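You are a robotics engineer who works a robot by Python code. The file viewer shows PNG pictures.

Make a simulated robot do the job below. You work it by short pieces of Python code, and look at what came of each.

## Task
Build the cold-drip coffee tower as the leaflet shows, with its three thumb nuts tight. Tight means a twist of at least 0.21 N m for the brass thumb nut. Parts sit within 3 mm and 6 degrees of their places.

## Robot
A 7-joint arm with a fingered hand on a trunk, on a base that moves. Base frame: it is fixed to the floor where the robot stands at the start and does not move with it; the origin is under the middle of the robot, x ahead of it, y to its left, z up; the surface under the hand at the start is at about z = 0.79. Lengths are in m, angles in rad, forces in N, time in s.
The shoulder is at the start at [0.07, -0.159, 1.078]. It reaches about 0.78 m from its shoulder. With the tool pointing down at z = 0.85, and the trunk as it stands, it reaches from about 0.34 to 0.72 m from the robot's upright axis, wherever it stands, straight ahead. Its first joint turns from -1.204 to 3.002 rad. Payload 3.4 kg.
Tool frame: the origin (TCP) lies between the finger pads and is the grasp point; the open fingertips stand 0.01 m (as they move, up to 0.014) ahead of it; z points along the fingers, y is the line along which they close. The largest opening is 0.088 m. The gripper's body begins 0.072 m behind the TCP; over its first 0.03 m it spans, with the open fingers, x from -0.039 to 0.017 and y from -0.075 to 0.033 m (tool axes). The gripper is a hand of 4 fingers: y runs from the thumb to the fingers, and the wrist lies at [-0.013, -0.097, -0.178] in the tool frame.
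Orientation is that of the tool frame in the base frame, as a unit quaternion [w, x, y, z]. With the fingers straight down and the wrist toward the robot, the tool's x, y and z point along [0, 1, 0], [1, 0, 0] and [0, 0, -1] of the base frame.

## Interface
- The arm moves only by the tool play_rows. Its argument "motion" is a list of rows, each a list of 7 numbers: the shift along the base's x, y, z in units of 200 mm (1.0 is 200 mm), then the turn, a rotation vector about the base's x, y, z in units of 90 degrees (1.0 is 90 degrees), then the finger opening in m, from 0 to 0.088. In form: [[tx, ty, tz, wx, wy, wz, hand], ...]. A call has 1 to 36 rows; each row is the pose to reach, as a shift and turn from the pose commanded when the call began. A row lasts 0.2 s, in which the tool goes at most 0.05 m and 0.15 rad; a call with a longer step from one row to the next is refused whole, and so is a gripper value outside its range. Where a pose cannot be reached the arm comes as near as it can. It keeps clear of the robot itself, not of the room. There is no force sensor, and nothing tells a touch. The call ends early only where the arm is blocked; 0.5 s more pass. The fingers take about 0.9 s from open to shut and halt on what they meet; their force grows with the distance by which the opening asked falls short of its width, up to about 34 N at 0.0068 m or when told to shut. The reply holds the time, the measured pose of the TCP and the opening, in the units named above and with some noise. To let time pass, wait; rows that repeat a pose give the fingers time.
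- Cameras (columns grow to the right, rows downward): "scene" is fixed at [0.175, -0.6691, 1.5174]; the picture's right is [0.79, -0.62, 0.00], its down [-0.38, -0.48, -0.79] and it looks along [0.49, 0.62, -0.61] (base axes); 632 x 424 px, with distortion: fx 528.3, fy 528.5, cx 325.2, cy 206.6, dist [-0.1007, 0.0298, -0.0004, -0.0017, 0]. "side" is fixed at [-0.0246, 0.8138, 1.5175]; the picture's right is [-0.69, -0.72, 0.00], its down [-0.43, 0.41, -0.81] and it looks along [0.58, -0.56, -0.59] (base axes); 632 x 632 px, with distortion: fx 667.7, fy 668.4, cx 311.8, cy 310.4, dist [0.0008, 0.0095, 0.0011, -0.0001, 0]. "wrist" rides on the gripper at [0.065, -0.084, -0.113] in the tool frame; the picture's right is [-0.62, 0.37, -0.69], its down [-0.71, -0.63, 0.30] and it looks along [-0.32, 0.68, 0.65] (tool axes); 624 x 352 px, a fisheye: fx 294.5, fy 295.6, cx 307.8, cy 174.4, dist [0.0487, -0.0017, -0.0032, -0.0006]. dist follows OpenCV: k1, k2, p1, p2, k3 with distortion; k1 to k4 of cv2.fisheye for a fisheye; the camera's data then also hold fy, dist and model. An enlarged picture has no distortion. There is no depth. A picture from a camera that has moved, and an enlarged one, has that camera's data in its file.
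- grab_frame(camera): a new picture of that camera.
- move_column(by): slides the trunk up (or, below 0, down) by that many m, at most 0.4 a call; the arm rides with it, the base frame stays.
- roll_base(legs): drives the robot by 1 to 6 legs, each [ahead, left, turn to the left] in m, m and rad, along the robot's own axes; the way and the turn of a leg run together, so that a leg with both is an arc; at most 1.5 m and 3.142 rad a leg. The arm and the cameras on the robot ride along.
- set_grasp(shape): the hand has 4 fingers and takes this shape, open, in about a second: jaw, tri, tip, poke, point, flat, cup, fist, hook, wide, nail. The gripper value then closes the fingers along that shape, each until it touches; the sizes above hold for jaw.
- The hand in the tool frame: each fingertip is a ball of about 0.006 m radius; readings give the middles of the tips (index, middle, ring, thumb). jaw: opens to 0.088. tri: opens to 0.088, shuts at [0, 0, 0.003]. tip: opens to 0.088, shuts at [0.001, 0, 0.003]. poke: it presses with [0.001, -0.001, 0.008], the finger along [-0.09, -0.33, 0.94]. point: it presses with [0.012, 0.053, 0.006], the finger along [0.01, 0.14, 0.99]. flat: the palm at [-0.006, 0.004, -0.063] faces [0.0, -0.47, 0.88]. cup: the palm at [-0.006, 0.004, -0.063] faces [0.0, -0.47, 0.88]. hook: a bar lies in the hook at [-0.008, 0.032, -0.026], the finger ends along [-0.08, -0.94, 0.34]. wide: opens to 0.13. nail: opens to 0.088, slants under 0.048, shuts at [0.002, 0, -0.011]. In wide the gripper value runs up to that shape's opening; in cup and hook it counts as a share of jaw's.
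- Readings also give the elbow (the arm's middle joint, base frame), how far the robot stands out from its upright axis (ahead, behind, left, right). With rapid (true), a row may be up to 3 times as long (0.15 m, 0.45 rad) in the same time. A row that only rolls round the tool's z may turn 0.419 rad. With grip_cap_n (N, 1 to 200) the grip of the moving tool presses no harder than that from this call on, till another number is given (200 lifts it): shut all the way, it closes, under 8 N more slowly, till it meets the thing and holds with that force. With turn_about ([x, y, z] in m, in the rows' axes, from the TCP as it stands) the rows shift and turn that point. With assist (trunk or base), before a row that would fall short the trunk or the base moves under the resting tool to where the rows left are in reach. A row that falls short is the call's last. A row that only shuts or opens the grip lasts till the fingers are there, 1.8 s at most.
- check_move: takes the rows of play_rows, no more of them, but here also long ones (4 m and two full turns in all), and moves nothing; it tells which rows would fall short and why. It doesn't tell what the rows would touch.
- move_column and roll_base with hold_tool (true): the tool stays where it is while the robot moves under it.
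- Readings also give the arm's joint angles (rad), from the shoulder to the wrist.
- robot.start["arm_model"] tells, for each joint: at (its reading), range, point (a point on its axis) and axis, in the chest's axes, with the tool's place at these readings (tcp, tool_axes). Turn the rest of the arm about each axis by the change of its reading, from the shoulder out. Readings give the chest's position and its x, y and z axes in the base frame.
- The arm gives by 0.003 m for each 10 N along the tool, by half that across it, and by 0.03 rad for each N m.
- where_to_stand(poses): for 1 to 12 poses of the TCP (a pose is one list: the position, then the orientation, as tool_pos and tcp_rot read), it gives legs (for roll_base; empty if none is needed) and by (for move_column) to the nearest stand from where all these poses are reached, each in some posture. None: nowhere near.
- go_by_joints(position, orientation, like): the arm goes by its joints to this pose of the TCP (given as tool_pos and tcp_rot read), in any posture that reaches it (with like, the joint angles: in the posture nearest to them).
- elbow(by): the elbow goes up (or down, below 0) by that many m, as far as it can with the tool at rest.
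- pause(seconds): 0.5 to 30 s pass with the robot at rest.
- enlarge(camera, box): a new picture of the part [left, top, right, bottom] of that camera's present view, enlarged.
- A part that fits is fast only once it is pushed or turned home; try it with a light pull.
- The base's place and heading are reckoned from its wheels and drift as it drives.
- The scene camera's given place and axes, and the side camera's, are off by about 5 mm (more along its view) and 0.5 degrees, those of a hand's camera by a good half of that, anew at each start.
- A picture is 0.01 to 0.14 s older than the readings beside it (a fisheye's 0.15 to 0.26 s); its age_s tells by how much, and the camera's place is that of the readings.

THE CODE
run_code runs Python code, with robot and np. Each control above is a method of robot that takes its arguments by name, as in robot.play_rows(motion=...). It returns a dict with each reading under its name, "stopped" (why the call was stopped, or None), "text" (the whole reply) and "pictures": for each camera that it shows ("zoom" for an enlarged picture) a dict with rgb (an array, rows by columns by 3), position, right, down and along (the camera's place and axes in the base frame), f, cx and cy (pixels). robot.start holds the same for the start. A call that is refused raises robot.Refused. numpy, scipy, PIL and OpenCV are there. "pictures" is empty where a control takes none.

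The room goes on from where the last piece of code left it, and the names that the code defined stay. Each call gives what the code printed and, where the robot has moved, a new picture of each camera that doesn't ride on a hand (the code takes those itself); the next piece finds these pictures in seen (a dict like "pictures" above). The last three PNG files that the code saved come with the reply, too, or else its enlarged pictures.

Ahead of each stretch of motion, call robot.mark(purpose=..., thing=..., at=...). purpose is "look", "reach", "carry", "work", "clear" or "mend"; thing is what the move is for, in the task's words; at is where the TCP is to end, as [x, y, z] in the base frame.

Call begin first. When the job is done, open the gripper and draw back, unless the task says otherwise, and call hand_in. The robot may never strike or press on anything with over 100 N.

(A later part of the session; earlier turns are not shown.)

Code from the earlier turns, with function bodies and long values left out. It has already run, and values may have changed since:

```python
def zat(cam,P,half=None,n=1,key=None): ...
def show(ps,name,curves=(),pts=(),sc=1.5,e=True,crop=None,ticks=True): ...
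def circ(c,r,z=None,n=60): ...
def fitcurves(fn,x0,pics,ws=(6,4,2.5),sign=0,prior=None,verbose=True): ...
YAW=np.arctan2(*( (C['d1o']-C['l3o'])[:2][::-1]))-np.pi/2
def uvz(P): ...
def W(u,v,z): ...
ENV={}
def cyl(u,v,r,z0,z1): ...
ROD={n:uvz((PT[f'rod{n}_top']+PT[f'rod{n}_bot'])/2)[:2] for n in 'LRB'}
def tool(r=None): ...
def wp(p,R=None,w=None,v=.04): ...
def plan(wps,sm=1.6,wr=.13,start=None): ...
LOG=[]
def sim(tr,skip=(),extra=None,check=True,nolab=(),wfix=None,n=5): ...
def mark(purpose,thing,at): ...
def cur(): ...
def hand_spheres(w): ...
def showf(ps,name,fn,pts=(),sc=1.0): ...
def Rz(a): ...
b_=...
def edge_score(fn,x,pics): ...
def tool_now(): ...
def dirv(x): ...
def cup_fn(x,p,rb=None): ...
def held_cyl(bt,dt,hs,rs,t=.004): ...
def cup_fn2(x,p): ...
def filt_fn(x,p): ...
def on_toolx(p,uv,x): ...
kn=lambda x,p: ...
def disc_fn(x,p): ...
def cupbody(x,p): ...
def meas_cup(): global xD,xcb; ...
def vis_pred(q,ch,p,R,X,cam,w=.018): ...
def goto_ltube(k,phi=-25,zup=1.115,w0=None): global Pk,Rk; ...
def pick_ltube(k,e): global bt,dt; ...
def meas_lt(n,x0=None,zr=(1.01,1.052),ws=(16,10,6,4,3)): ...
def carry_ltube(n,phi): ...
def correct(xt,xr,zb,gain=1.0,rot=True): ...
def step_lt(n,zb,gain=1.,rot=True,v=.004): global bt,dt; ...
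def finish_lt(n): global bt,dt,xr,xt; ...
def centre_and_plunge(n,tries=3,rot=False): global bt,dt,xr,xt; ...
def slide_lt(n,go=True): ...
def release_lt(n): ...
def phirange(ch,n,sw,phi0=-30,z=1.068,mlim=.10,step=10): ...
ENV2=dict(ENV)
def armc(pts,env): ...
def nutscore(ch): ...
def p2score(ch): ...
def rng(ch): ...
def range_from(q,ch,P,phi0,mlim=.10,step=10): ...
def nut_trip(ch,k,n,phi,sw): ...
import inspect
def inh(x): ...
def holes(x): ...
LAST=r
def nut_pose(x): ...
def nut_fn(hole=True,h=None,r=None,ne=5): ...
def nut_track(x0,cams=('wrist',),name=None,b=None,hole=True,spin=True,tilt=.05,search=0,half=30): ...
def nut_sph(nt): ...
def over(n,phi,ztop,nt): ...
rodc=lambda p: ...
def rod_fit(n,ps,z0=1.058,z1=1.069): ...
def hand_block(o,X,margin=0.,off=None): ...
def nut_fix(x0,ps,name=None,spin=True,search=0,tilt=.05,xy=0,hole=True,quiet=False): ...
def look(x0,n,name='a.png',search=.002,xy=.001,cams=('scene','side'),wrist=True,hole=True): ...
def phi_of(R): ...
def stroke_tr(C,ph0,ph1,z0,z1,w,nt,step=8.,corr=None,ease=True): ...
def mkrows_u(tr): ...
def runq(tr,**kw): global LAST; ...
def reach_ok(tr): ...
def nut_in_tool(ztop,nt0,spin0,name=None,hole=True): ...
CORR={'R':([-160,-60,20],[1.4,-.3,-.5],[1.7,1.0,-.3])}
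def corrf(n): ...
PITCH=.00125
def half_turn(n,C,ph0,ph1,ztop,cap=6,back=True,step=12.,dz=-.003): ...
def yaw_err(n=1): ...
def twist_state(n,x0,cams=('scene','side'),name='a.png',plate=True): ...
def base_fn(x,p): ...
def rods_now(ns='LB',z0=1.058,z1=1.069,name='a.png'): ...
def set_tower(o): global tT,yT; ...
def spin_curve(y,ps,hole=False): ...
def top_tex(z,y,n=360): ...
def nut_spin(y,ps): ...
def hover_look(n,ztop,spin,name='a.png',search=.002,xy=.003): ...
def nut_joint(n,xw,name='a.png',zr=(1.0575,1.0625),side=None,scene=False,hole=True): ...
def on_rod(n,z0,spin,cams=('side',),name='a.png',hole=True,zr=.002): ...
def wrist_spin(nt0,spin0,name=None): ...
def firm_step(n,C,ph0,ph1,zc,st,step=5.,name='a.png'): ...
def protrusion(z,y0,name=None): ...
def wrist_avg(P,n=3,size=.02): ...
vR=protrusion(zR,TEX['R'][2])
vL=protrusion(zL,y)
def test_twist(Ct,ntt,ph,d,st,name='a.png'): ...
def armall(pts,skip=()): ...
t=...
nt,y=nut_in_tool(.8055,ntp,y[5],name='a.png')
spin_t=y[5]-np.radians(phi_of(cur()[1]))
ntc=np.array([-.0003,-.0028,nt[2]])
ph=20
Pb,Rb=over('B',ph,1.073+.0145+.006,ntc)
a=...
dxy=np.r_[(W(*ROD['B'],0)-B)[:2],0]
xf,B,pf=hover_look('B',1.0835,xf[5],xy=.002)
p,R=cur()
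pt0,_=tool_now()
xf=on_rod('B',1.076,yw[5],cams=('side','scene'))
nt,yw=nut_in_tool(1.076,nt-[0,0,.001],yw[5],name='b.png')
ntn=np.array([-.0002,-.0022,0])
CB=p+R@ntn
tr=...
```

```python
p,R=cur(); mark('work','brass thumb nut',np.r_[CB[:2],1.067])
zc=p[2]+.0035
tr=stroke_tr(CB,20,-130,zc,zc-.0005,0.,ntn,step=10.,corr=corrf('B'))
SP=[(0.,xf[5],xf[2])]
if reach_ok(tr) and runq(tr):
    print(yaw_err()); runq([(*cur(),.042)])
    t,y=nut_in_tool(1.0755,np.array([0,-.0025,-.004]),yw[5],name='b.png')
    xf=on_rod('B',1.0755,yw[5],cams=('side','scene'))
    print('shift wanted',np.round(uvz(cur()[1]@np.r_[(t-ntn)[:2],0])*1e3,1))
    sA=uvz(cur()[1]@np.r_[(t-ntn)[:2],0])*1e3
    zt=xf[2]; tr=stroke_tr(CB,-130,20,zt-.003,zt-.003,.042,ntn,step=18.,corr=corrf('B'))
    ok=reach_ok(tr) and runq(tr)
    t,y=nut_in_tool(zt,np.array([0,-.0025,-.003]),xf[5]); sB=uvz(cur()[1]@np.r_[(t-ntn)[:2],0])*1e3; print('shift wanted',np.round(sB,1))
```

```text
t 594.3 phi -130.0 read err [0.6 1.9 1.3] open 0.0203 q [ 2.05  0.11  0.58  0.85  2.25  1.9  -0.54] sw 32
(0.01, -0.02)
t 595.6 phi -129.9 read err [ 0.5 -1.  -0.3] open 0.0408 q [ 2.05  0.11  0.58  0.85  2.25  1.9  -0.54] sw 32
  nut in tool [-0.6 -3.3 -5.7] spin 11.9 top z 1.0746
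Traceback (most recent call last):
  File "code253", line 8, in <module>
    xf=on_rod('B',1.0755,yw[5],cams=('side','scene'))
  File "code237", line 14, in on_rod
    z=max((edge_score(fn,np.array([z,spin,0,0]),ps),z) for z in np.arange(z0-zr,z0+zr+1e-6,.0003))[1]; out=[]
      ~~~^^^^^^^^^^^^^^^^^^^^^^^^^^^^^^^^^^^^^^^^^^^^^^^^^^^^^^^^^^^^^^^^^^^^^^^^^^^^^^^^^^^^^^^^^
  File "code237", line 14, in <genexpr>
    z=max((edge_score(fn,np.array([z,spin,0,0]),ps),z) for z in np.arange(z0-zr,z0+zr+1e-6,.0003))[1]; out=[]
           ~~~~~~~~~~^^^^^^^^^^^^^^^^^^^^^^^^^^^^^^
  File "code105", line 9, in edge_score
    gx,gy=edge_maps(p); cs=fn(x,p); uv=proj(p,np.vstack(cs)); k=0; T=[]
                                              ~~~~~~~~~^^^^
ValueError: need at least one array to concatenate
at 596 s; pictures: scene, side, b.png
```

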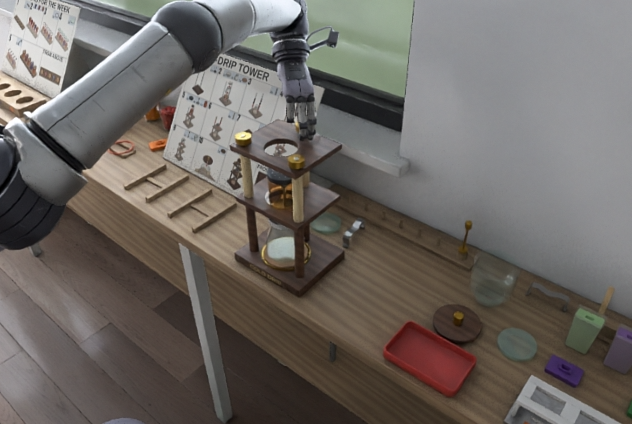

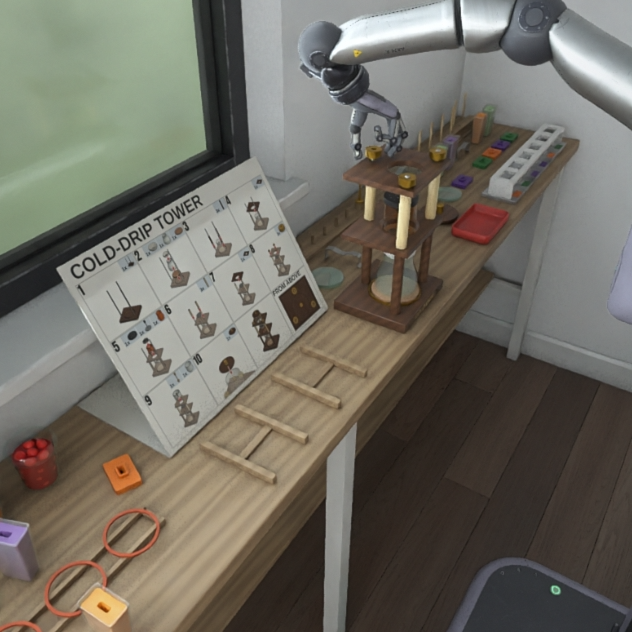

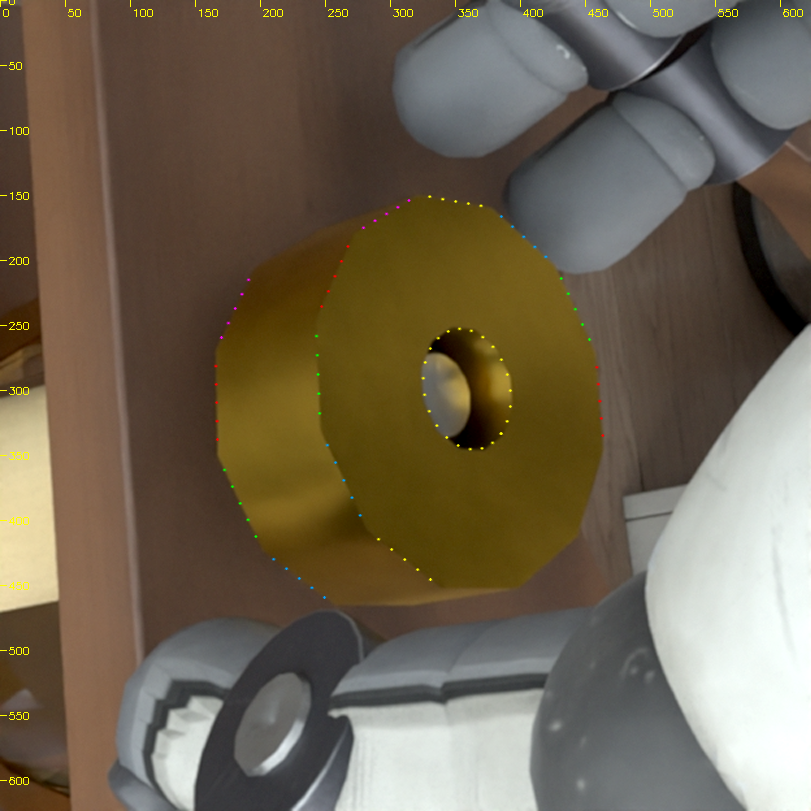

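```python
sA=uvz(cur()[1]@np.r_[(t-ntn)[:2],0])*1e3; print(np.round(sA,1)); TOT=150-(np.degrees(y[5]-yw[5])+10)%30+10; print(TOT)
zt=1.07606-TOT/360*PITCH; tr=stroke_tr(CB,-130,20,zt-.003,zt-.003,.042,ntn,step=18.,corr=corrf('B'))
ok=reach_ok(tr) and runq(tr)
t,y=nut_in_tool(zt,np.array([0,-.0025,-.003]),y[5]); sB=uvz(cur()[1]@np.r_[(t-ntn)[:2],0])*1e3; print('shift wanted',np.round(sB,1))
CORR['B']=([-130,-60,20],[.5+.6*sA[0],.1+.3*(sA[0]+sB[0]),.6*sB[0]],[1.1+.6*sA[1],.8+.3*(sA[1]+sB[1]),.6*sB[1]])
xf=on_rod('B',zt,y[5],cams=('side','scene'),zr=.001); print(zt)
for i in range(8):
    if not ok or np.linalg.norm((t-ntn)[:2])>.003 or abs(xf[2]-zt)>.0004: break
    ok=half_turn('B',CB,20,-130,zt); s0=y[5]
    t,y=nut_in_tool(zt,np.array([0,-.0025,-.003]),s0,hole=False); d=150-((np.degrees(y[5]-s0)+8)%30-8); TOT+=d; zt=1.07606-TOT/360*PITCH; print('stroke',round(d,1),'total',round(TOT,1),'z',round(zt,5))
    if i in(2,7): xf=on_rod('B',zt,y[5],cams=('side','scene'),zr=.001,hole=False)
    else: xf[2]=zt
```

```text
[0.4 1.1 0. ]
144.29251603261605
t 598.2 phi 20.0 read err [-1.3 -0.4  1.6] open 0.0414 q [ 2.38  0.87  0.72  1.76  1.78  0.71 -2.74] sw 62
  nut in tool [-0.1 -1.8 -2.2] spin 12.8 top z 1.0757
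shift wanted [0.3 0.3 0. ]
  on rod: top 1.07554 spin [(12.4, 0.32), (11.6, 0.33), (11.6, 0.33)] xy [0.1 0.1]
1.0755589843193312
t 600.1 phi 20.0 read err [-1.1 -0.5  1.3] open 0.0195 q [ 2.38  0.87  0.72  1.76  1.78  0.71 -2.74] sw 62
t 603.5 phi -129.8 read err [0.2 1.2 0.8] open 0.0181 q [ 2.06  0.1   0.55  0.85  2.28  1.89 -0.55] sw 30
t 604.9 phi -129.7 read err [ 0.2  0.3 -1.3] open 0.0418 q [ 2.06  0.1   0.55  0.85  2.28  1.89 -0.55] sw 30
t 607.5 phi 20.3 read err [-1.  -0.9  0.4] open 0.0417 q [ 2.39  0.86  0.7   1.76  1.78  0.7  -2.74] sw 61
  nut in tool [-0.4 -1.4 -2.6] spin 22.0 top z 1.0748
stroke 140.8 total 285.1 z 1.07507
t 609.4 phi 20.0 read err [-0.6 -0.8 -0. ] open 0.0187 q [ 2.39  0.86  0.7   1.76  1.78  0.7  -2.74] sw 61
t 612.7 phi -130.1 read err [0.3 0.3 0.6] open 0.0179 q [ 2.07  0.1   0.53  0.86  2.29  1.88 -0.54] sw 29
t 614.0 phi -130.1 read err [-0.2  0.2  0.5] open 0.0419 q [ 2.07  0.1   0.53  0.86  2.29  1.88 -0.55] sw 29
t 616.5 phi 20.2 read err [ 1.4 -0.4  0.6] open 0.0423 q [ 2.39  0.86  0.69  1.76  1.79  0.7  -2.74] sw 61
  nut in tool [-0.  -2.  -2.6] spin 22.0 top z 1.0753
stroke 149.9 total 435.1 z 1.07455
t 618.4 phi 20.0 read err [ 1.6 -0.3  0.2] open 0.0198 q [ 2.39  0.86  0.69  1.76  1.79  0.7  -2.74] sw 61
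t 622.2 phi -129.7 read err [ 0.9  0.2 -0.2] open 0.0199 q [ 2.07  0.09  0.52  0.85  2.3   1.88 -0.56] sw 29
t 623.8 phi -129.7 read err [0.4 0.6 1.6] open 0.0417 q [ 2.07  0.09  0.52  0.86  2.3   1.88 -0.56] sw 29
t 626.4 phi 20.1 read err [-1.6 -0.4  1.4] open 0.0417 q [ 2.4   0.85  0.67  1.77  1.8   0.68 -2.74] sw 60
  nut in tool [-0.3 -0.8 -2.1] spin 27.0 top z 1.074
stroke 145.1 total 580.1 z 1.07405
  on rod: top 1.07403 spin [(26.1, 0.25), (26.2, 0.28), (26.6, 0.31)] xy [0.1 0.1]
t 628.3 phi 20.0 read err [-1.2  0.5  0.8] open 0.0192 q [ 2.4   0.85  0.67  1.77  1.8   0.68 -2.74] sw 60
t 631.7 phi -130.0 read err [ 0.7 -0.1  0.4] open 0.0195 q [ 2.08  0.08  0.49  0.85  2.33  1.87 -0.56] sw 27
t 633.1 phi -130.1 read err [-0.8  0.6 -0.5] open 0.0415 q [ 2.08  0.08  0.49  0.85  2.33  1.87 -0.56] sw 27
t 636.4 phi 20.0 read err [-1.3 -0.2 -0.3] open 0.0416 q [ 2.4   0.85  0.67  1.76  1.81  0.67 -2.74] sw 60
  nut in tool [-0.4 -0.6 -2.5] spin 29.0 top z 1.0729
stroke 148.0 total 728.1 z 1.07353
t 638.3 phi 20.0 read err [-1.1 -0.1 -0.6] open 0.0207 q [ 2.4   0.85  0.67  1.76  1.81  0.67 -2.74] sw 60
t 642.6 phi -130.0 read err [-0.5  1.   0.7] open 0.0192 q [ 2.07  0.08  0.49  0.85  2.32  1.87 -0.56] sw 27
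t 644.4 phi -130.0 read err [1.1 0.5 0. ] open 0.0423 q [ 2.07  0.08  0.49  0.85  2.32  1.87 -0.56] sw 27
t 647.0 phi 20.1 read err [ 0.7 -0.6  1.1] open 0.0423 q [ 2.42  0.83  0.65  1.76  1.82  0.67 -2.74] sw 59
  nut in tool [-0.5 -2.  -3. ] spin 9.2 top z 1.0732
stroke 139.8 total 867.9 z 1.07305
t 648.4 phi 20.0 read err [ 1.  -0.2  0.8] open 0.0205 q [ 2.42  0.83  0.65  1.76  1.82  0.67 -2.74] sw 59
t 651.7 phi -129.9 read err [ 1.5  1.5 -0. ] open 0.02 q [ 2.08  0.07  0.47  0.86  2.35  1.86 -0.57] sw 25
t 653.1 phi -129.8 read err [-0.9 -0.9 -0.4] open 0.0422 q [ 2.08  0.07  0.47  0.86  2.35  1.86 -0.57] sw 25
t 655.7 phi 20.0 read err [-0.9 -0.4  0.5] open 0.0428 q [ 2.42  0.83  0.64  1.76  1.83  0.66 -2.75] sw 58
  nut in tool [-0.2 -1.9 -2.6] spin 12.5 top z 1.0729
stroke 146.7 total 1014.6 z 1.07254
t 657.6 phi 20.0 read err [-0.8 -0.4 -0. ] open 0.0211 q [ 2.42  0.83  0.64  1.76  1.83  0.66 -2.75] sw 58
t 661.0 phi -129.9 read err [ 1.2 -0.1  0.6] open 0.0213 q [ 2.09  0.06  0.45  0.86  2.36  1.86 -0.57] sw 24
t 662.2 phi -129.9 read err [-0.6 -0.9 -0.3] open 0.041 q [ 2.08  0.06  0.45  0.86  2.36  1.86 -0.57] sw 24
t 664.8 phi 20.1 read err [0.8 0.  1.6] open 0.0421 q [ 2.42  0.83  0.63  1.77  1.82  0.65 -2.74] sw 58
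  nut in tool [ 0.1 -2.  -2.6] spin 16.8 top z 1.0719
stroke 145.7 total 1160.3 z 1.07203
t 666.7 phi 20.0 read err [-0.8 -0.4 -0.4] open 0.0208 q [ 2.43  0.83  0.63  1.77  1.82  0.65 -2.74] sw 58
t 670.0 phi -129.9 read err [ 0.4  1.  -0.9] open 0.0208 q [ 2.09  0.05  0.42  0.86  2.39  1.84 -0.58] sw 22
t 671.4 phi -130.0 read err [-0.4  0.9 -2.4] open 0.0416 q [ 2.09  0.05  0.42  0.86  2.39  1.84 -0.58] sw 22
t 674.7 phi 20.0 read err [-0.1 -0.5 -0.8] open 0.0419 q [ 2.43  0.82  0.62  1.77  1.83  0.64 -2.74] sw 57
  nut in tool [-0.  -1.2 -2.9] spin 16.4 top z 1.071
stroke 150.4 total 1310.7 z 1.07151
  on rod: top 1.0715 spin [(16.0, 0.29), (15.8, 0.31), (16.6, 0.32)] xy [0.1 0.1]
at 675 s; pictures: scene, side, a.png
```

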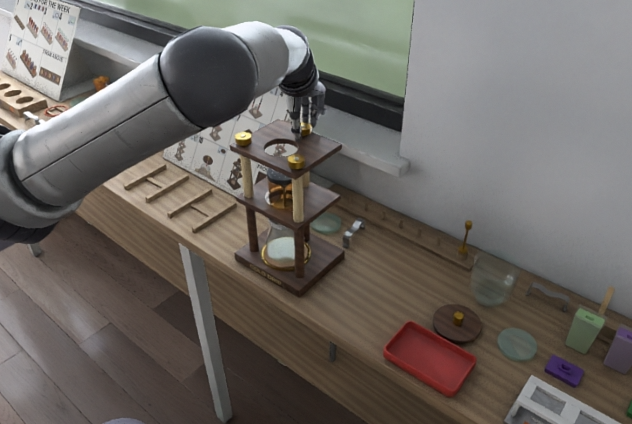

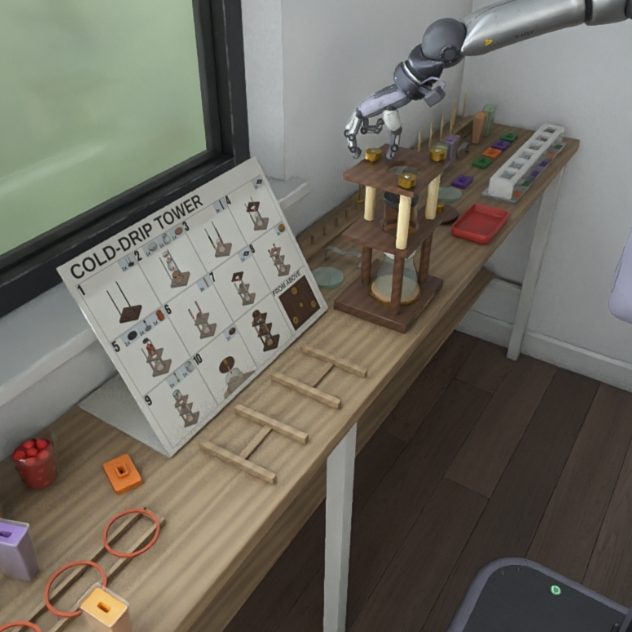

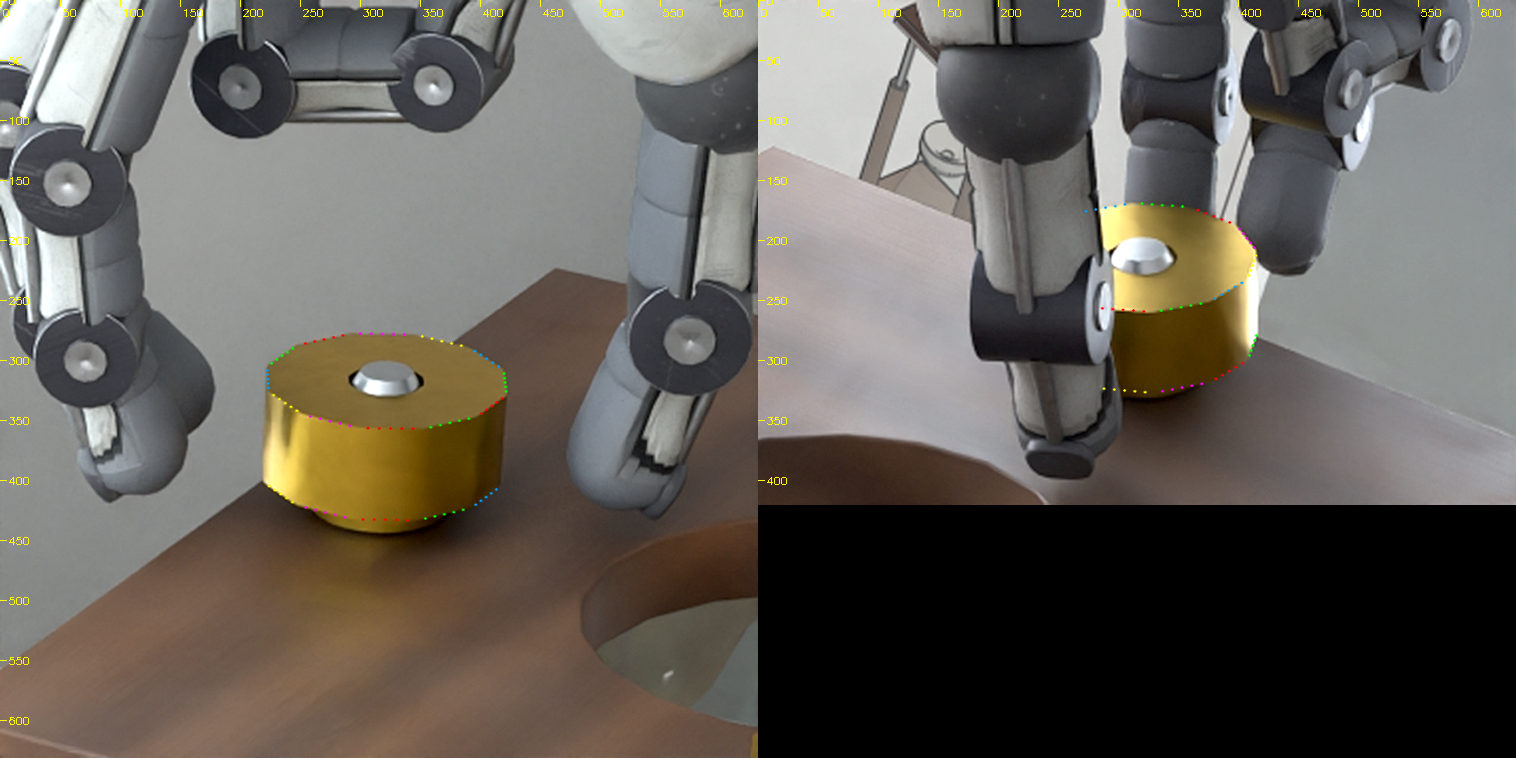

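```python
zB=wrist_avg(y[:3]-[0,0,.002]); 
def protrusion(z,y0,hs=np.arange(.0005,.0032,.0001)):
    fn0=nut_fn(False); z.pop('vis_n',None)
    def fn(v,p): return fn0(np.r_[v[:3],0,0,v[3]],p)+[circ(v[:3]+[0,0,v[4]],v[5],n=60)]
    best=max((edge_score(fn,np.r_[y0[:3],y0[5],h,.00296],[z]),h) for h in hs)[1]
    v=fitcurves(fn,np.r_[y0[:3],y0[5],best,.00296],[z],ws=(5,4,3,2),verbose=False)
    print('tip over nut',round(v[4]*1e3,3),'r',round(v[5]*1e3,3),'spin',round(np.degrees(v[3]-YAW)%30,1)); z['cs']=fn(v,z); return v
vB=protrusion(zB,y); print('so R, L are at',TOT+(np.array([vR[4],vL[4]])-vB[4])/PITCH*360)
zc=1.0710-.0033; print('free',yaw_err())
runq([(*cur(),0.)],grip_cap_n=6)
st=dict(t=t,spin=y[5],tot=TOT); ph=20
for d in(70,20,20,20,20):
    o=firm_step('B',CB,ph,ph-d,zc,st,step=10. if d>20 else 5.); ph-=d
    if o is None or o[0]>15 or np.linalg.norm(o[1][:2]-[.0002,.0003])>.003: break
print(ph)
```

```text
tip over nut 1.125 r 2.974 spin 16.2
so R, L are at [1464.4622 1473.2933]
free (-0.12, 0.04)
t 677.2 phi 19.8 read err [ 0.3 -0.4 -0.7] open 0.0198 q [ 2.43  0.82  0.62  1.77  1.83  0.64 -2.74] sw 57
t 679.2 phi -50.0 read err [-1.5 -0.5  0.2] open 0.0195 q [ 2.48  0.3   0.45  1.7   1.78  1.05 -1.3 ] sw 29
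  hand 70 nut 63.9 total 1374.6 in tool [ 0.5 -2.4 -3.9] yaw err (-0.05, -0.01) tips x [ 8.  -6.4 -0.9]
t 680.6 phi -70.0 read err [-1.4 -0.1  0.2] open 0.0195 q [ 2.41  0.21  0.46  1.54  1.94  1.24 -1.11] sw 26
  hand 20 nut 19.6 total 1394.2 in tool [ 0.5 -2.4 -3.9] yaw err (-0.02, 0.04) tips x [ 7.1 -6.4 -0.9]
t 682.1 phi -90.1 read err [ 0.5  1.7 -1. ] open 0.0201 q [ 2.33  0.12  0.43  1.35  2.13  1.43 -0.94] sw 22
  hand 20 nut 17.9 total 1412.1 in tool [ 0.3 -2.1 -4.1] yaw err (-0.01, -0.1) tips x [ 7.8 -6.4 -1.3]
t 683.5 phi -109.7 read err [-0.6  1.2 -1.1] open 0.0201 q [ 2.22  0.07  0.42  1.12  2.27  1.63 -0.78] sw 21
  hand 20 nut 20.2 total 1432.3 in tool [ 0.5 -2.4 -4.1] yaw err (0.22, 0.28) tips x [ 7.8 -6.4  0.1]
t 685.2 phi -129.8 read err [-0.2  1.3 -1.3] open 0.0213 q [ 2.09  0.04  0.4   0.86  2.4   1.83 -0.58] sw 21
  hand 20 nut 19.8 total 1452.1 in tool [ 0.7 -2.5 -4.3] yaw err (0.17, 0.2) tips x [ 8.1 -6.4  0.1]
-130
at 685 s; pictures: scene, side, a.png
```

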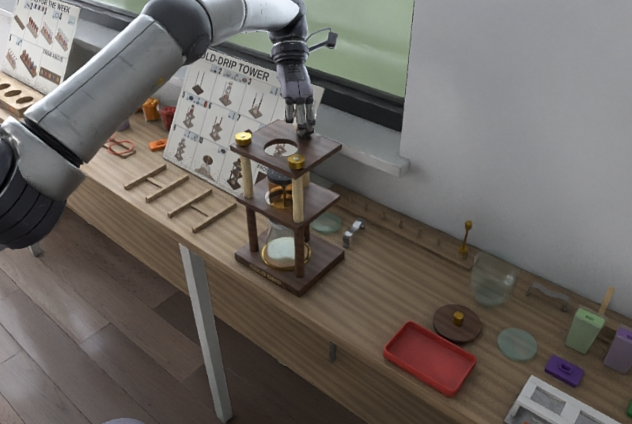

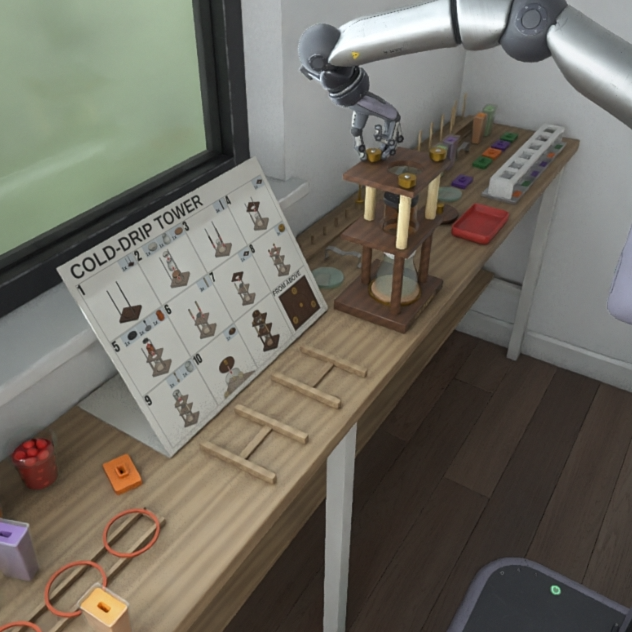

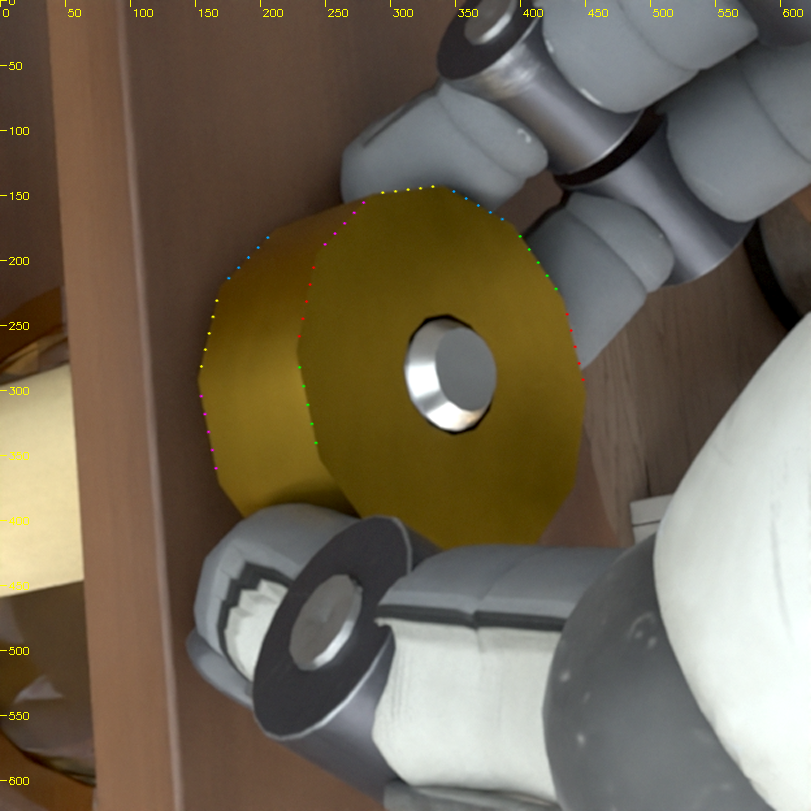

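```python
runq([(*cur(),.042)]); print('unloaded',yaw_err())
t,y=wrist_spin(st['t'],st['spin']); print('spin on release',round(np.degrees(y[5]-st['spin']),1)); 
fl=(np.degrees(y[5]-YAW)+15)%30; ph=fl-30 if fl>8 else fl; print(ph)
zc=1.0709-.0028
tr=stroke_tr(CB,-130,ph,zc,zc,.042,ntn,step=18.,corr=corrf('B')); ok=reach_ok(tr) and runq(tr)
t,y=nut_in_tool(1.071,np.array([0,-.0025,-.003]),y[5],hole=False); print('free',yaw_err())
zB=wrist_avg(y[:3]-[0,0,.002]); vB2=protrusion(zB,y); xf=on_rod('B',1.071,y[5],cams=('side','scene'),zr=.0006,hole=False)
TOT=st['tot']+((np.degrees(st['spin']-y[5])+15)%30-15); print(TOT)
runq([(*cur(),0.)],grip_cap_n=6)
p,R=cur(); ntt=np.r_[t[:2],0]; Ct=p+R@ntt; er0=uvz(tool(LAST)[0]-p)
st=dict(t=t,spin=y[5],tot=TOT); slips=0
for i in range(6):
    mv,er=test_twist(Ct,ntt,ph,8,st); ph-=8; slips+=(mv<3 and i>0)
    if np.linalg.norm((er-er0)[:2])>.003 or slips>=1: break
```

```text
t 686.5 phi -130.0 read err [-0.4  0.4 -1.1] open 0.041 q [ 2.09  0.04  0.4   0.86  2.4   1.83 -0.59] sw 21
unloaded (0.11, -0.02)
spin on release -0.0
-20.055228846589927
t 688.7 phi -19.8 read err [-0.2  0.9  1. ] open 0.0412 q [ 2.55  0.49  0.44  1.82  1.61  0.78 -1.7 ] sw 37
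  nut in tool [ 0.6 -1.9 -2.7] spin 25.8 top z 1.0716
free (0.25, 0.27)
tip over nut 1.609 r 2.961 spin 25.9
  on rod: top 1.07104 spin [(24.6, 0.3), (24.8, 0.3), (25.8, 0.3)] xy [0. 0.]
1451.2465025571223
t 690.5 phi -20.1 read err [ 0.3  0.3 -0.7] open 0.0211 q [ 2.55  0.49  0.44  1.82  1.61  0.78 -1.7 ] sw 37
t 692.6 phi -27.7 read err [ 0.7 -0.5 -0.4] open 0.0203 q [ 2.54  0.44  0.44  1.8   1.64  0.84 -1.58] sw 34
  hand 8 nut 5.3 total 1456.5 in tool [-0.1 -2.8 -2.9] yaw err (0.31, 0.37) tips [[7.4, 13.3, 3.1], [-8.0, 14.7, 3.1], [0.4, -19.1, 2.1]]
t 694.0 phi -36.0 read err [ 0.7 -0.3 -0.2] open 0.0204 q [ 2.52  0.38  0.44  1.77  1.69  0.92 -1.46] sw 32
  hand 8 nut 8.5 total 1465.0 in tool [-0.4 -2.8 -2.6] yaw err (0.07, 0.07) tips [[7.4, 13.3, 3.1], [-8.0, 14.7, 3.1], [0.4, -19.1, 2.1]]
t 695.4 phi -44.1 read err [ 0.7 -0.1 -0.7] open 0.0207 q [ 2.5   0.33  0.45  1.73  1.74  0.99 -1.37] sw 30
  hand 8 nut 5.8 total 1470.8 in tool [-0.6 -2.8 -3. ] yaw err (0.08, -0.01) tips [[6.7, 14.7, 3.0], [-8.0, 14.7, 3.1], [0.4, -19.1, 2.1]]
t 696.7 phi -51.5 read err [0.4 0.9 0.8] open 0.0207 q [ 2.48  0.29  0.45  1.68  1.8   1.07 -1.29] sw 28
  hand 8 nut 5.1 total 1475.9 in tool [-0.4 -2.8 -2.8] yaw err (0.46, 0.51) tips [[6.7, 14.7, 3.0], [-8.0, 14.7, 3.1], [-1.3, -19.3, 2.3]]
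t 698.3 phi -59.9 read err [-0.6  0.6  0.1] open 0.0211 q [ 2.45  0.25  0.45  1.62  1.86  1.15 -1.2 ] sw 27
  hand 8 nut -0.5 total 1475.3 in tool [ 0.9 -2.5 -2.9] yaw err (0.16, 0.14) tips [[8.0, 15.3, 3.4], [-7.5, 13.3, 2.4], [-0.3, -19.1, 2.4]]
at 698 s; pictures: scene, side, a.png
```

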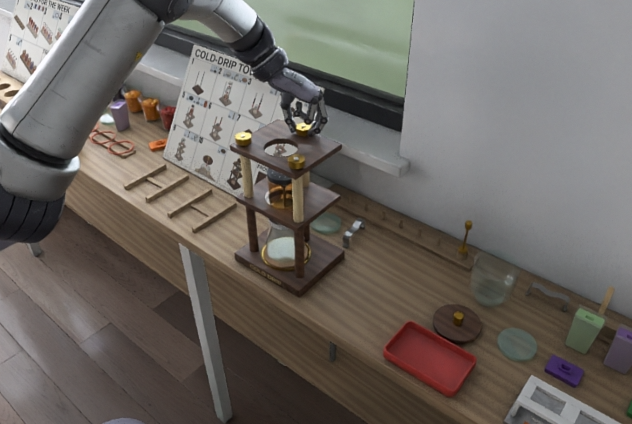

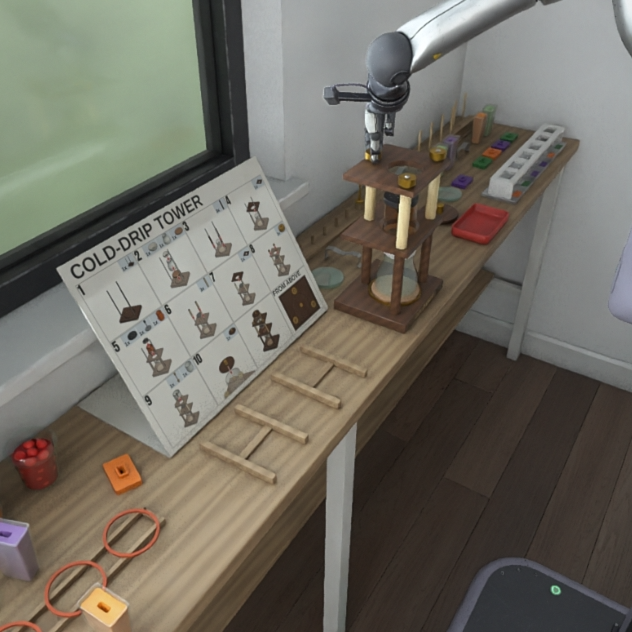

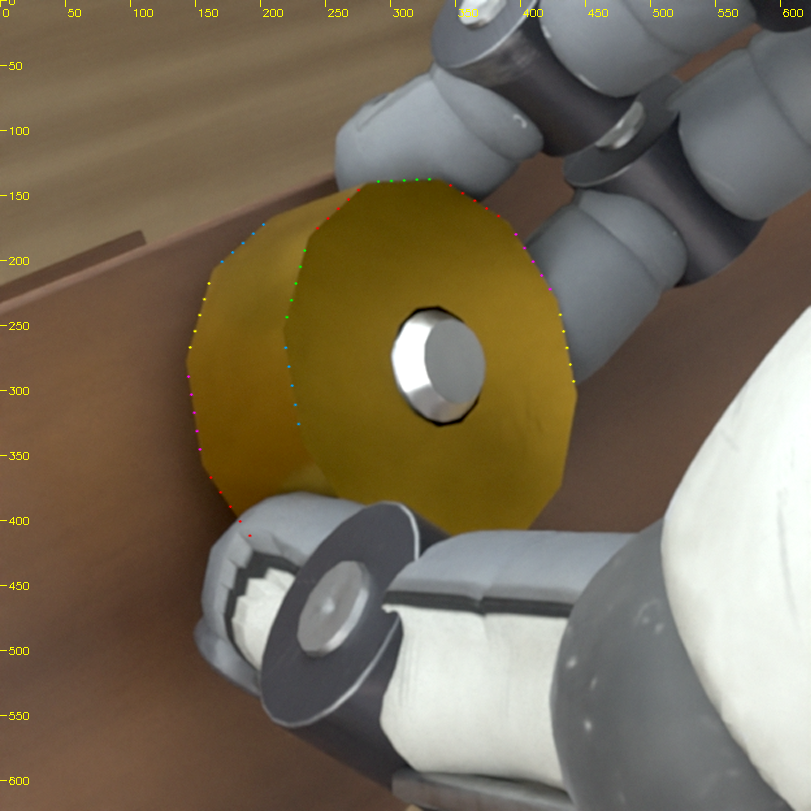

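```python
for cap in(10,14):
    runq([(*cur(),0.)],grip_cap_n=cap); print('cap',cap,yaw_err())
    for i in range(2):
        mv,er=test_twist(Ct,ntt,ph,5,st); ph-=5
        bad=np.linalg.norm((er-er0)[:2])>.003 or abs(st['t'][0])>.003
        if bad: break
    if bad: break
```

```text
t 698.9 phi -59.9 read err [-1.   0.6  0.4] open 0.0186 q [ 2.45  0.25  0.45  1.62  1.86  1.15 -1.2 ] sw 27
cap 10 (0.2, 0.14)
t 699.9 phi -64.9 read err [-0.9  0.8  0.4] open 0.0183 q [ 2.44  0.23  0.46  1.59  1.9   1.2  -1.16] sw 27
  hand 5 nut 4.2 total 1479.5 in tool [ 1.1 -2.5 -2.5] yaw err (0.14, 0.14) tips [[7.8, 14.2, 4.5], [-7.3, 13.2, 3.0], [0.0, -18.5, 0.8]]
t 701.0 phi -69.8 read err [-0.8  0.9  0.4] open 0.0182 q [ 2.42  0.21  0.46  1.55  1.94  1.24 -1.11] sw 26
  hand 5 nut 3.2 total 1482.7 in tool [ 1.  -2.5 -2.5] yaw err (0.22, 0.21) tips [[7.8, 14.2, 4.5], [-7.3, 13.2, 3.0], [-0.5, -18.5, 2.5]]
t 701.6 phi -69.8 read err [-1.   0.7  0.5] open 0.0175 q [ 2.42  0.21  0.45  1.55  1.94  1.24 -1.11] sw 26
cap 14 (0.15, 0.21)
t 702.6 phi -74.8 read err [-1.2  1.   0.6] open 0.0176 q [ 2.4   0.17  0.44  1.5   2.    1.28 -1.07] sw 24
  hand 5 nut 2.0 total 1484.8 in tool [ 1.3 -2.1 -2.6] yaw err (0.31, 0.23) tips [[8.7, 13.9, 3.6], [-8.3, 13.1, 2.0], [-0.9, -16.8, 2.2]]
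t 703.7 phi -79.7 read err [-0.6  1.1  0.6] open 0.0174 q [ 2.38  0.15  0.44  1.45  2.04  1.33 -1.03] sw 23
  hand 5 nut 6.1 total 1490.9 in tool [ 0.8 -2.  -2.4] yaw err (0.35, 0.4) tips [[6.8, 14.6, 3.9], [-7.9, 13.1, 2.9], [-0.9, -16.8, 2.2]]
at 704 s; pictures: scene, side, a.png
```

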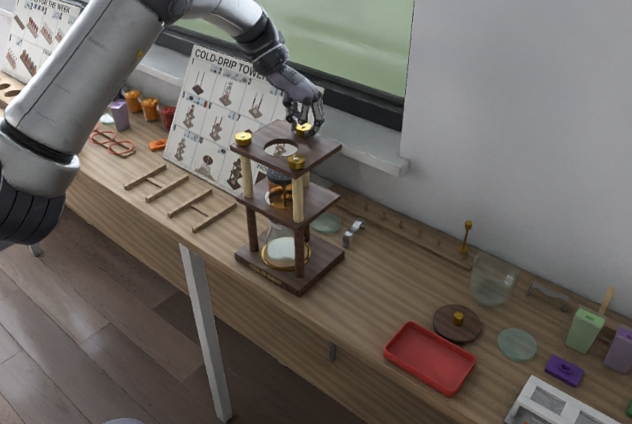

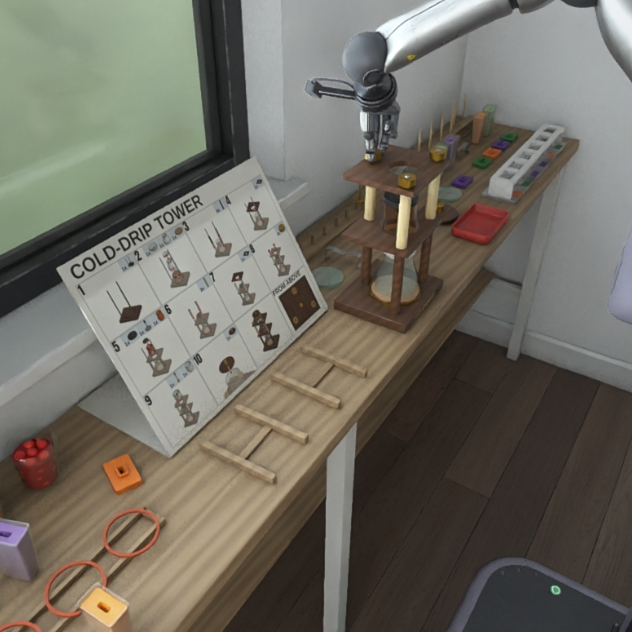

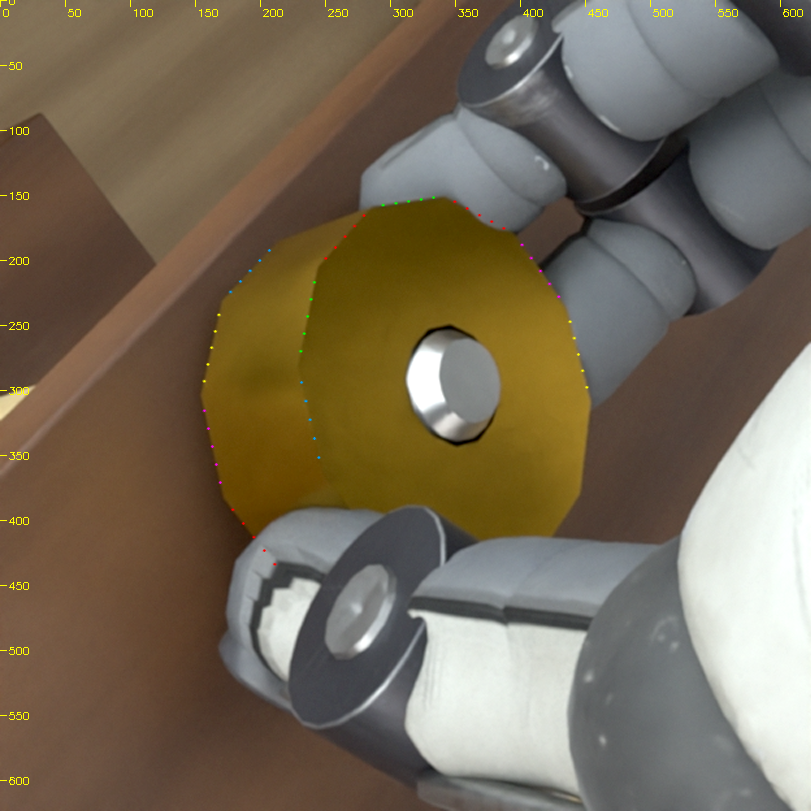

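```python
for i in range(5):
    mv,er=test_twist(Ct,ntt,ph,6,st); ph-=6
    bad=np.linalg.norm((er-er0)[:2])>.003 or abs(st['t'][0])>.003
    if bad or mv<1.5: break
print(ph,bad)
```

```text
t 704.7 phi -85.6 read err [-0.2  1.   0.9] open 0.0174 q [ 2.35  0.13  0.44  1.39  2.09  1.39 -0.98] sw 23
  hand 6 nut 5.1 total 1496.0 in tool [ 0.8 -2.1 -2.6] yaw err (0.44, 0.46) tips [[6.8, 14.6, 3.9], [-7.9, 13.1, 2.9], [-0.9, -16.8, 2.2]]
t 706.3 phi -91.6 read err [-0.2  0.9  0.8] open 0.0174 q [ 2.32  0.12  0.43  1.33  2.13  1.45 -0.93] sw 22
  hand 6 nut 3.8 total 1499.7 in tool [ 0.9 -2.2 -2.5] yaw err (0.38, 0.46) tips [[6.8, 14.6, 3.9], [-7.9, 13.1, 2.9], [-0.9, -16.8, 2.2]]
t 707.5 phi -97.5 read err [-0.6  0.5  0.5] open 0.0162 q [ 2.29  0.1   0.43  1.26  2.18  1.52 -0.88] sw 22
  hand 6 nut 4.4 total 1504.1 in tool [ 1.  -2.4 -2.5] yaw err (0.49, 0.6) tips [[6.8, 14.6, 3.9], [-7.9, 13.1, 2.9], [-0.8, -18.8, 1.8]]
t 708.5 phi -103.3 read err [-0.8  0.7  0.5] open 0.0166 q [ 2.26  0.09  0.43  1.2   2.22  1.57 -0.83] sw 22
  hand 6 nut 3.6 total 1507.8 in tool [ 1.3 -2.6 -2.6] yaw err (0.71, 0.75) tips [[6.8, 14.6, 3.9], [-7.9, 13.1, 2.9], [-0.8, -18.8, 1.8]]
t 709.7 phi -109.3 read err [-0.3  0.8  0.5] open 0.0165 q [ 2.22  0.07  0.42  1.13  2.26  1.63 -0.78] sw 22
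  hand 6 nut 3.0 total 1510.8 in tool [ 1.2 -2.5 -2.6] yaw err (0.76, 0.79) tips [[6.8, 14.6, 3.9], [-7.7, 13.5, 4.8], [-1.4, -17.7, 2.3]]
-110.05522884658993 False
at 710 s; pictures: scene, side, a.png
```

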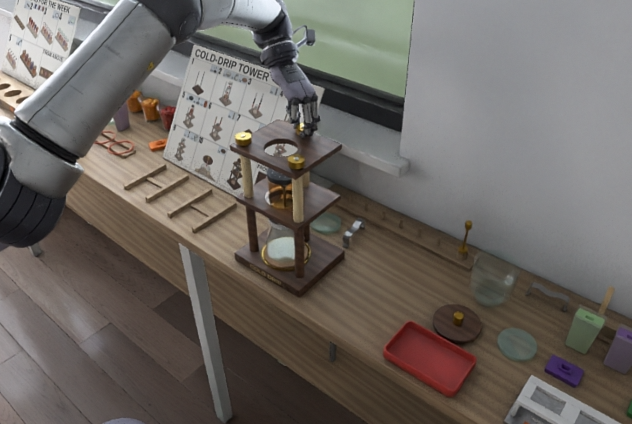

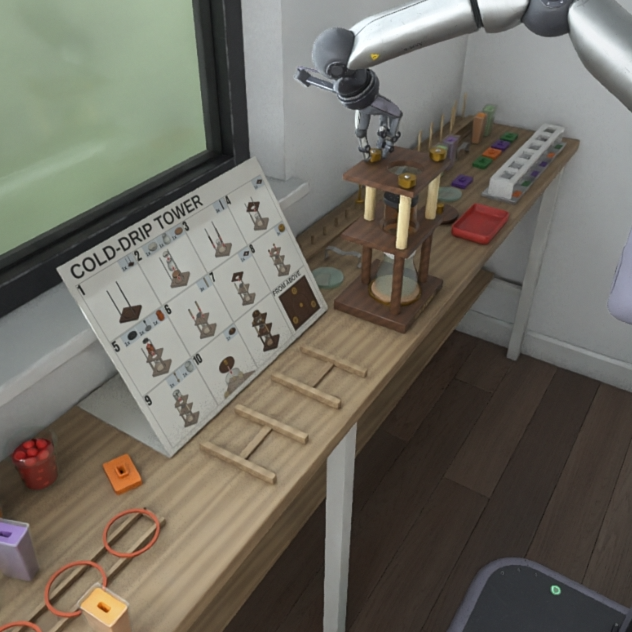

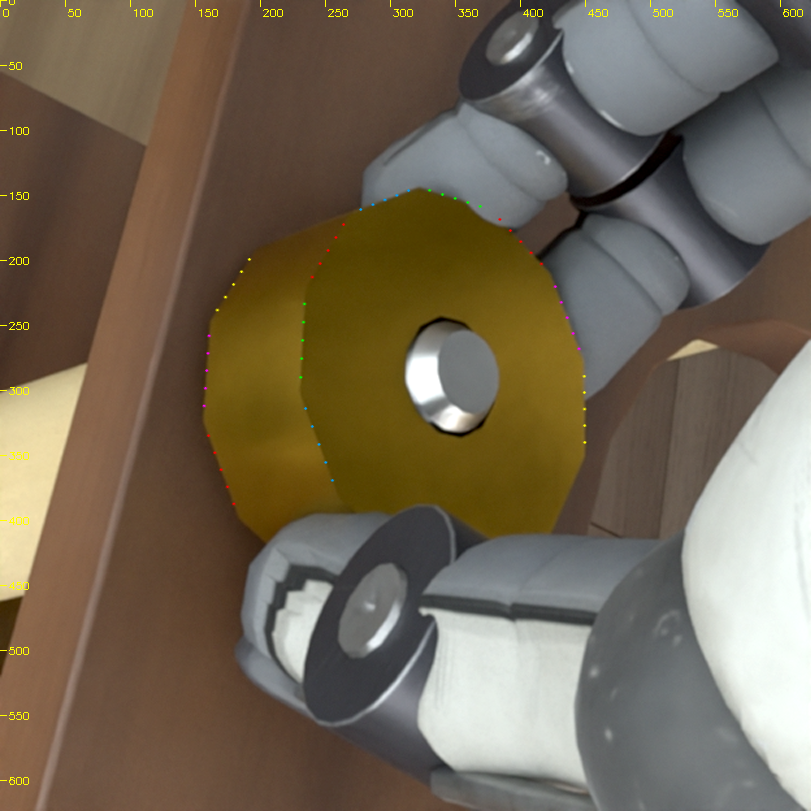

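```python
runq([(*cur(),0.)],grip_cap_n=18)
for i in range(2):
    mv,er=test_twist(Ct,ntt,ph,6,st); ph-=6
    bad=np.linalg.norm((er-er0)[:2])>.0025 or abs(st['t'][0])>.003
    if bad or mv<1.5: break
print(ph,bad,'loaded',yaw_err())
if not bad:
    runq([(*cur(),.042)],grip_cap_n=6); print('unloaded',yaw_err())
    t,y=wrist_spin(st['t'],st['spin']); print('spin on release',round(np.degrees(y[5]-st['spin']),1))
    zB=wrist_avg(y[:3]-[0,0,.002]); vB3=protrusion(zB,y); showf([zB],'b.png',lambda p:p['cs'],sc=1.2)
```

```text
t 710.3 phi -109.4 read err [-0.7  0.2  0.4] open 0.0161 q [ 2.22  0.07  0.42  1.13  2.26  1.63 -0.78] sw 22
t 711.5 phi -115.1 read err [-0.5  0.1  0.5] open 0.0159 q [ 2.18  0.07  0.42  1.05  2.3   1.69 -0.73] sw 22
  hand 6 nut 3.5 total 1514.4 in tool [ 1.5 -2.7 -2.6] yaw err (0.96, 0.92) tips [[8.3, 13.3, 4.2], [-6.7, 13.1, 3.3], [-2.1, -18.7, 2.2]]
t 712.7 phi -121.5 read err [-0.3  0.1  0.5] open 0.0156 q [ 2.15  0.06  0.42  0.98  2.34  1.75 -0.67] sw 22
  hand 6 nut 3.9 total 1518.2 in tool [ 1.4 -2.7 -2.7] yaw err (0.61, 0.57) tips [[8.2, 13.7, 2.7], [-6.7, 13.1, 3.3], [-2.5, -18.3, 2.0]]
-122.05522884658993 False loaded (0.61, 0.57)
t 714.0 phi -122.1 read err [-0.6 -1.5 -1.1] open 0.0421 q [ 2.14  0.06  0.41  0.97  2.35  1.76 -0.66] sw 22
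unloaded (-0.11, -0.01)
spin on release 1.3
tip over nut 1.659 r 2.958 spin 20.0
at 714 s; pictures: scene, side, a.png, b.png
```

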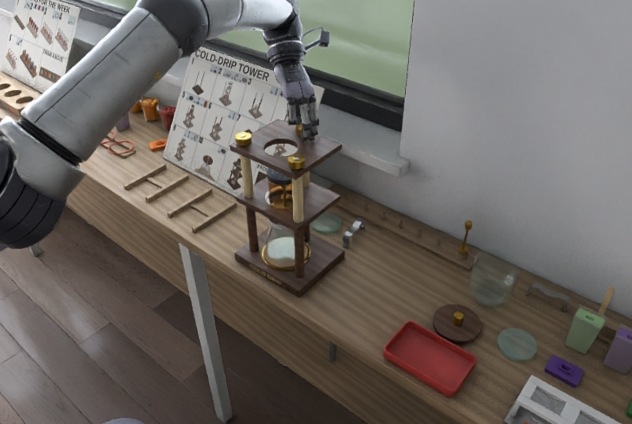

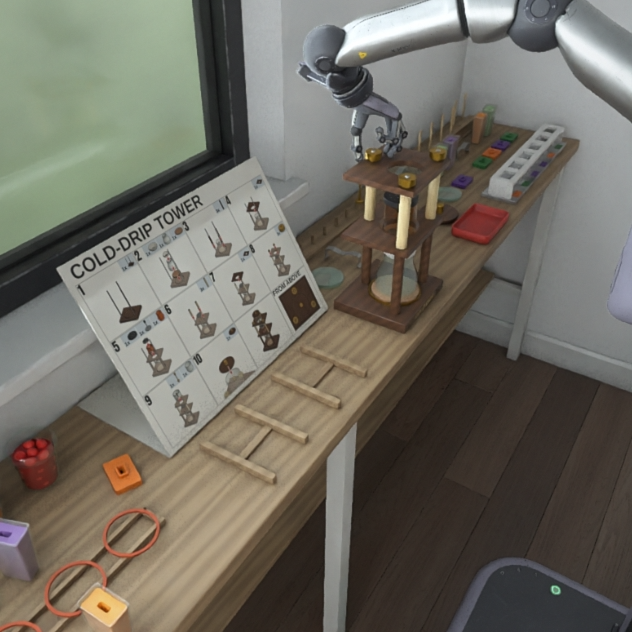

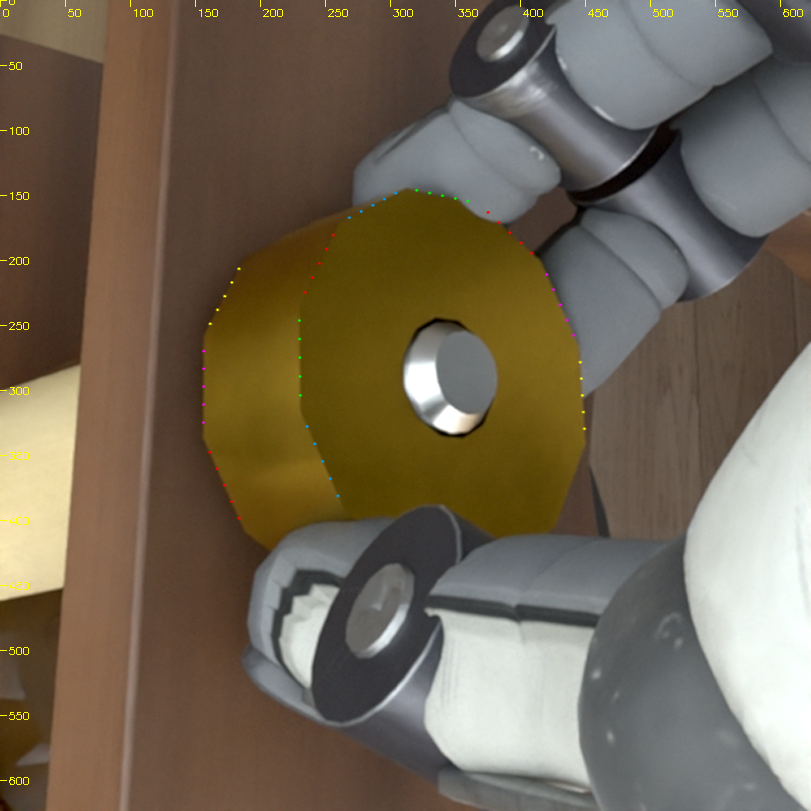

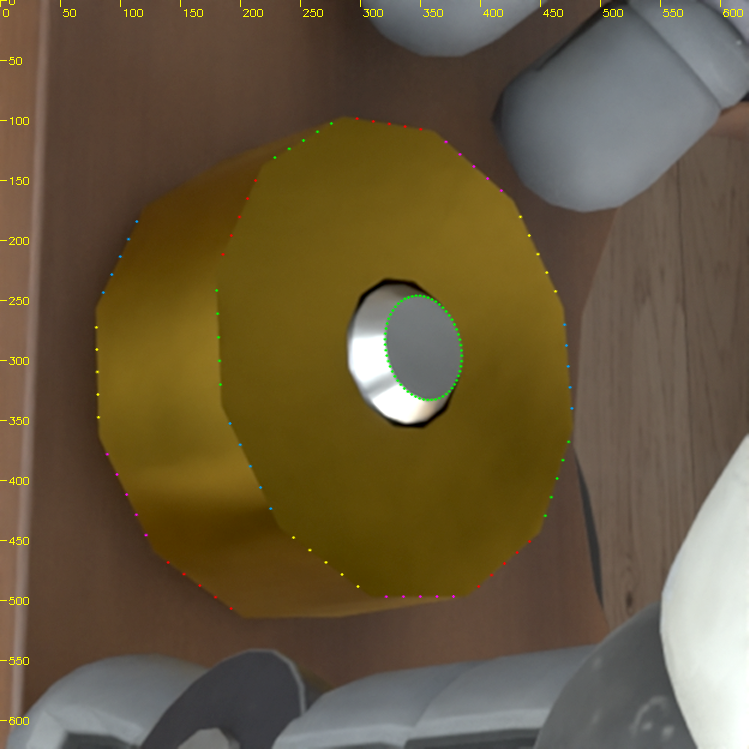

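```python
ENV['nB']=ENV2['nB']=cyl(*ROD['B'],.014,1.056,1.073)
for r_,c in LOG:
    if r_.get('shape') in('wide','jaw','tip','nail') : print(r_['time'],r_['shape'],r_['opening'],np.round(np.array(r_['fingertips'])*1e3,0).astype(int).tolist(),round(c[2],3),np.round(r_['tool_pos'],3))
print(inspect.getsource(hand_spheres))
for k in('res','lid','lidknob','valve','tray','gdisc','gdisc2','strip','pops','purple','clip','clip2','sill','wall','wall2','window'): print(k,ENV[k])
a=zat('scene',W(.77,-.47,.83),half=75,n=2); b_=zat('scene',W(.8197,-.4092,.84),half=48,n=2)
show([a,b_],'a.png',sc=1.5)
a=zat('side',W(.70,.27,.85),half=75,n=2); b_=zat('side',W(.78,-.46,.83),half=52,n=2)
show([a,b_],'b.png',sc=1.5)
```

```text
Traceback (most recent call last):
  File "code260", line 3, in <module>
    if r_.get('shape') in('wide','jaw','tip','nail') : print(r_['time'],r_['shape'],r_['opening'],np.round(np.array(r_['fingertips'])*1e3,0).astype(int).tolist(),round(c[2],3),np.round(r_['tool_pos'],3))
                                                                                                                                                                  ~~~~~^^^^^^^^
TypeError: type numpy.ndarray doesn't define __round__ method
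at 714 s; pictures: none, as the robot has not moved
```

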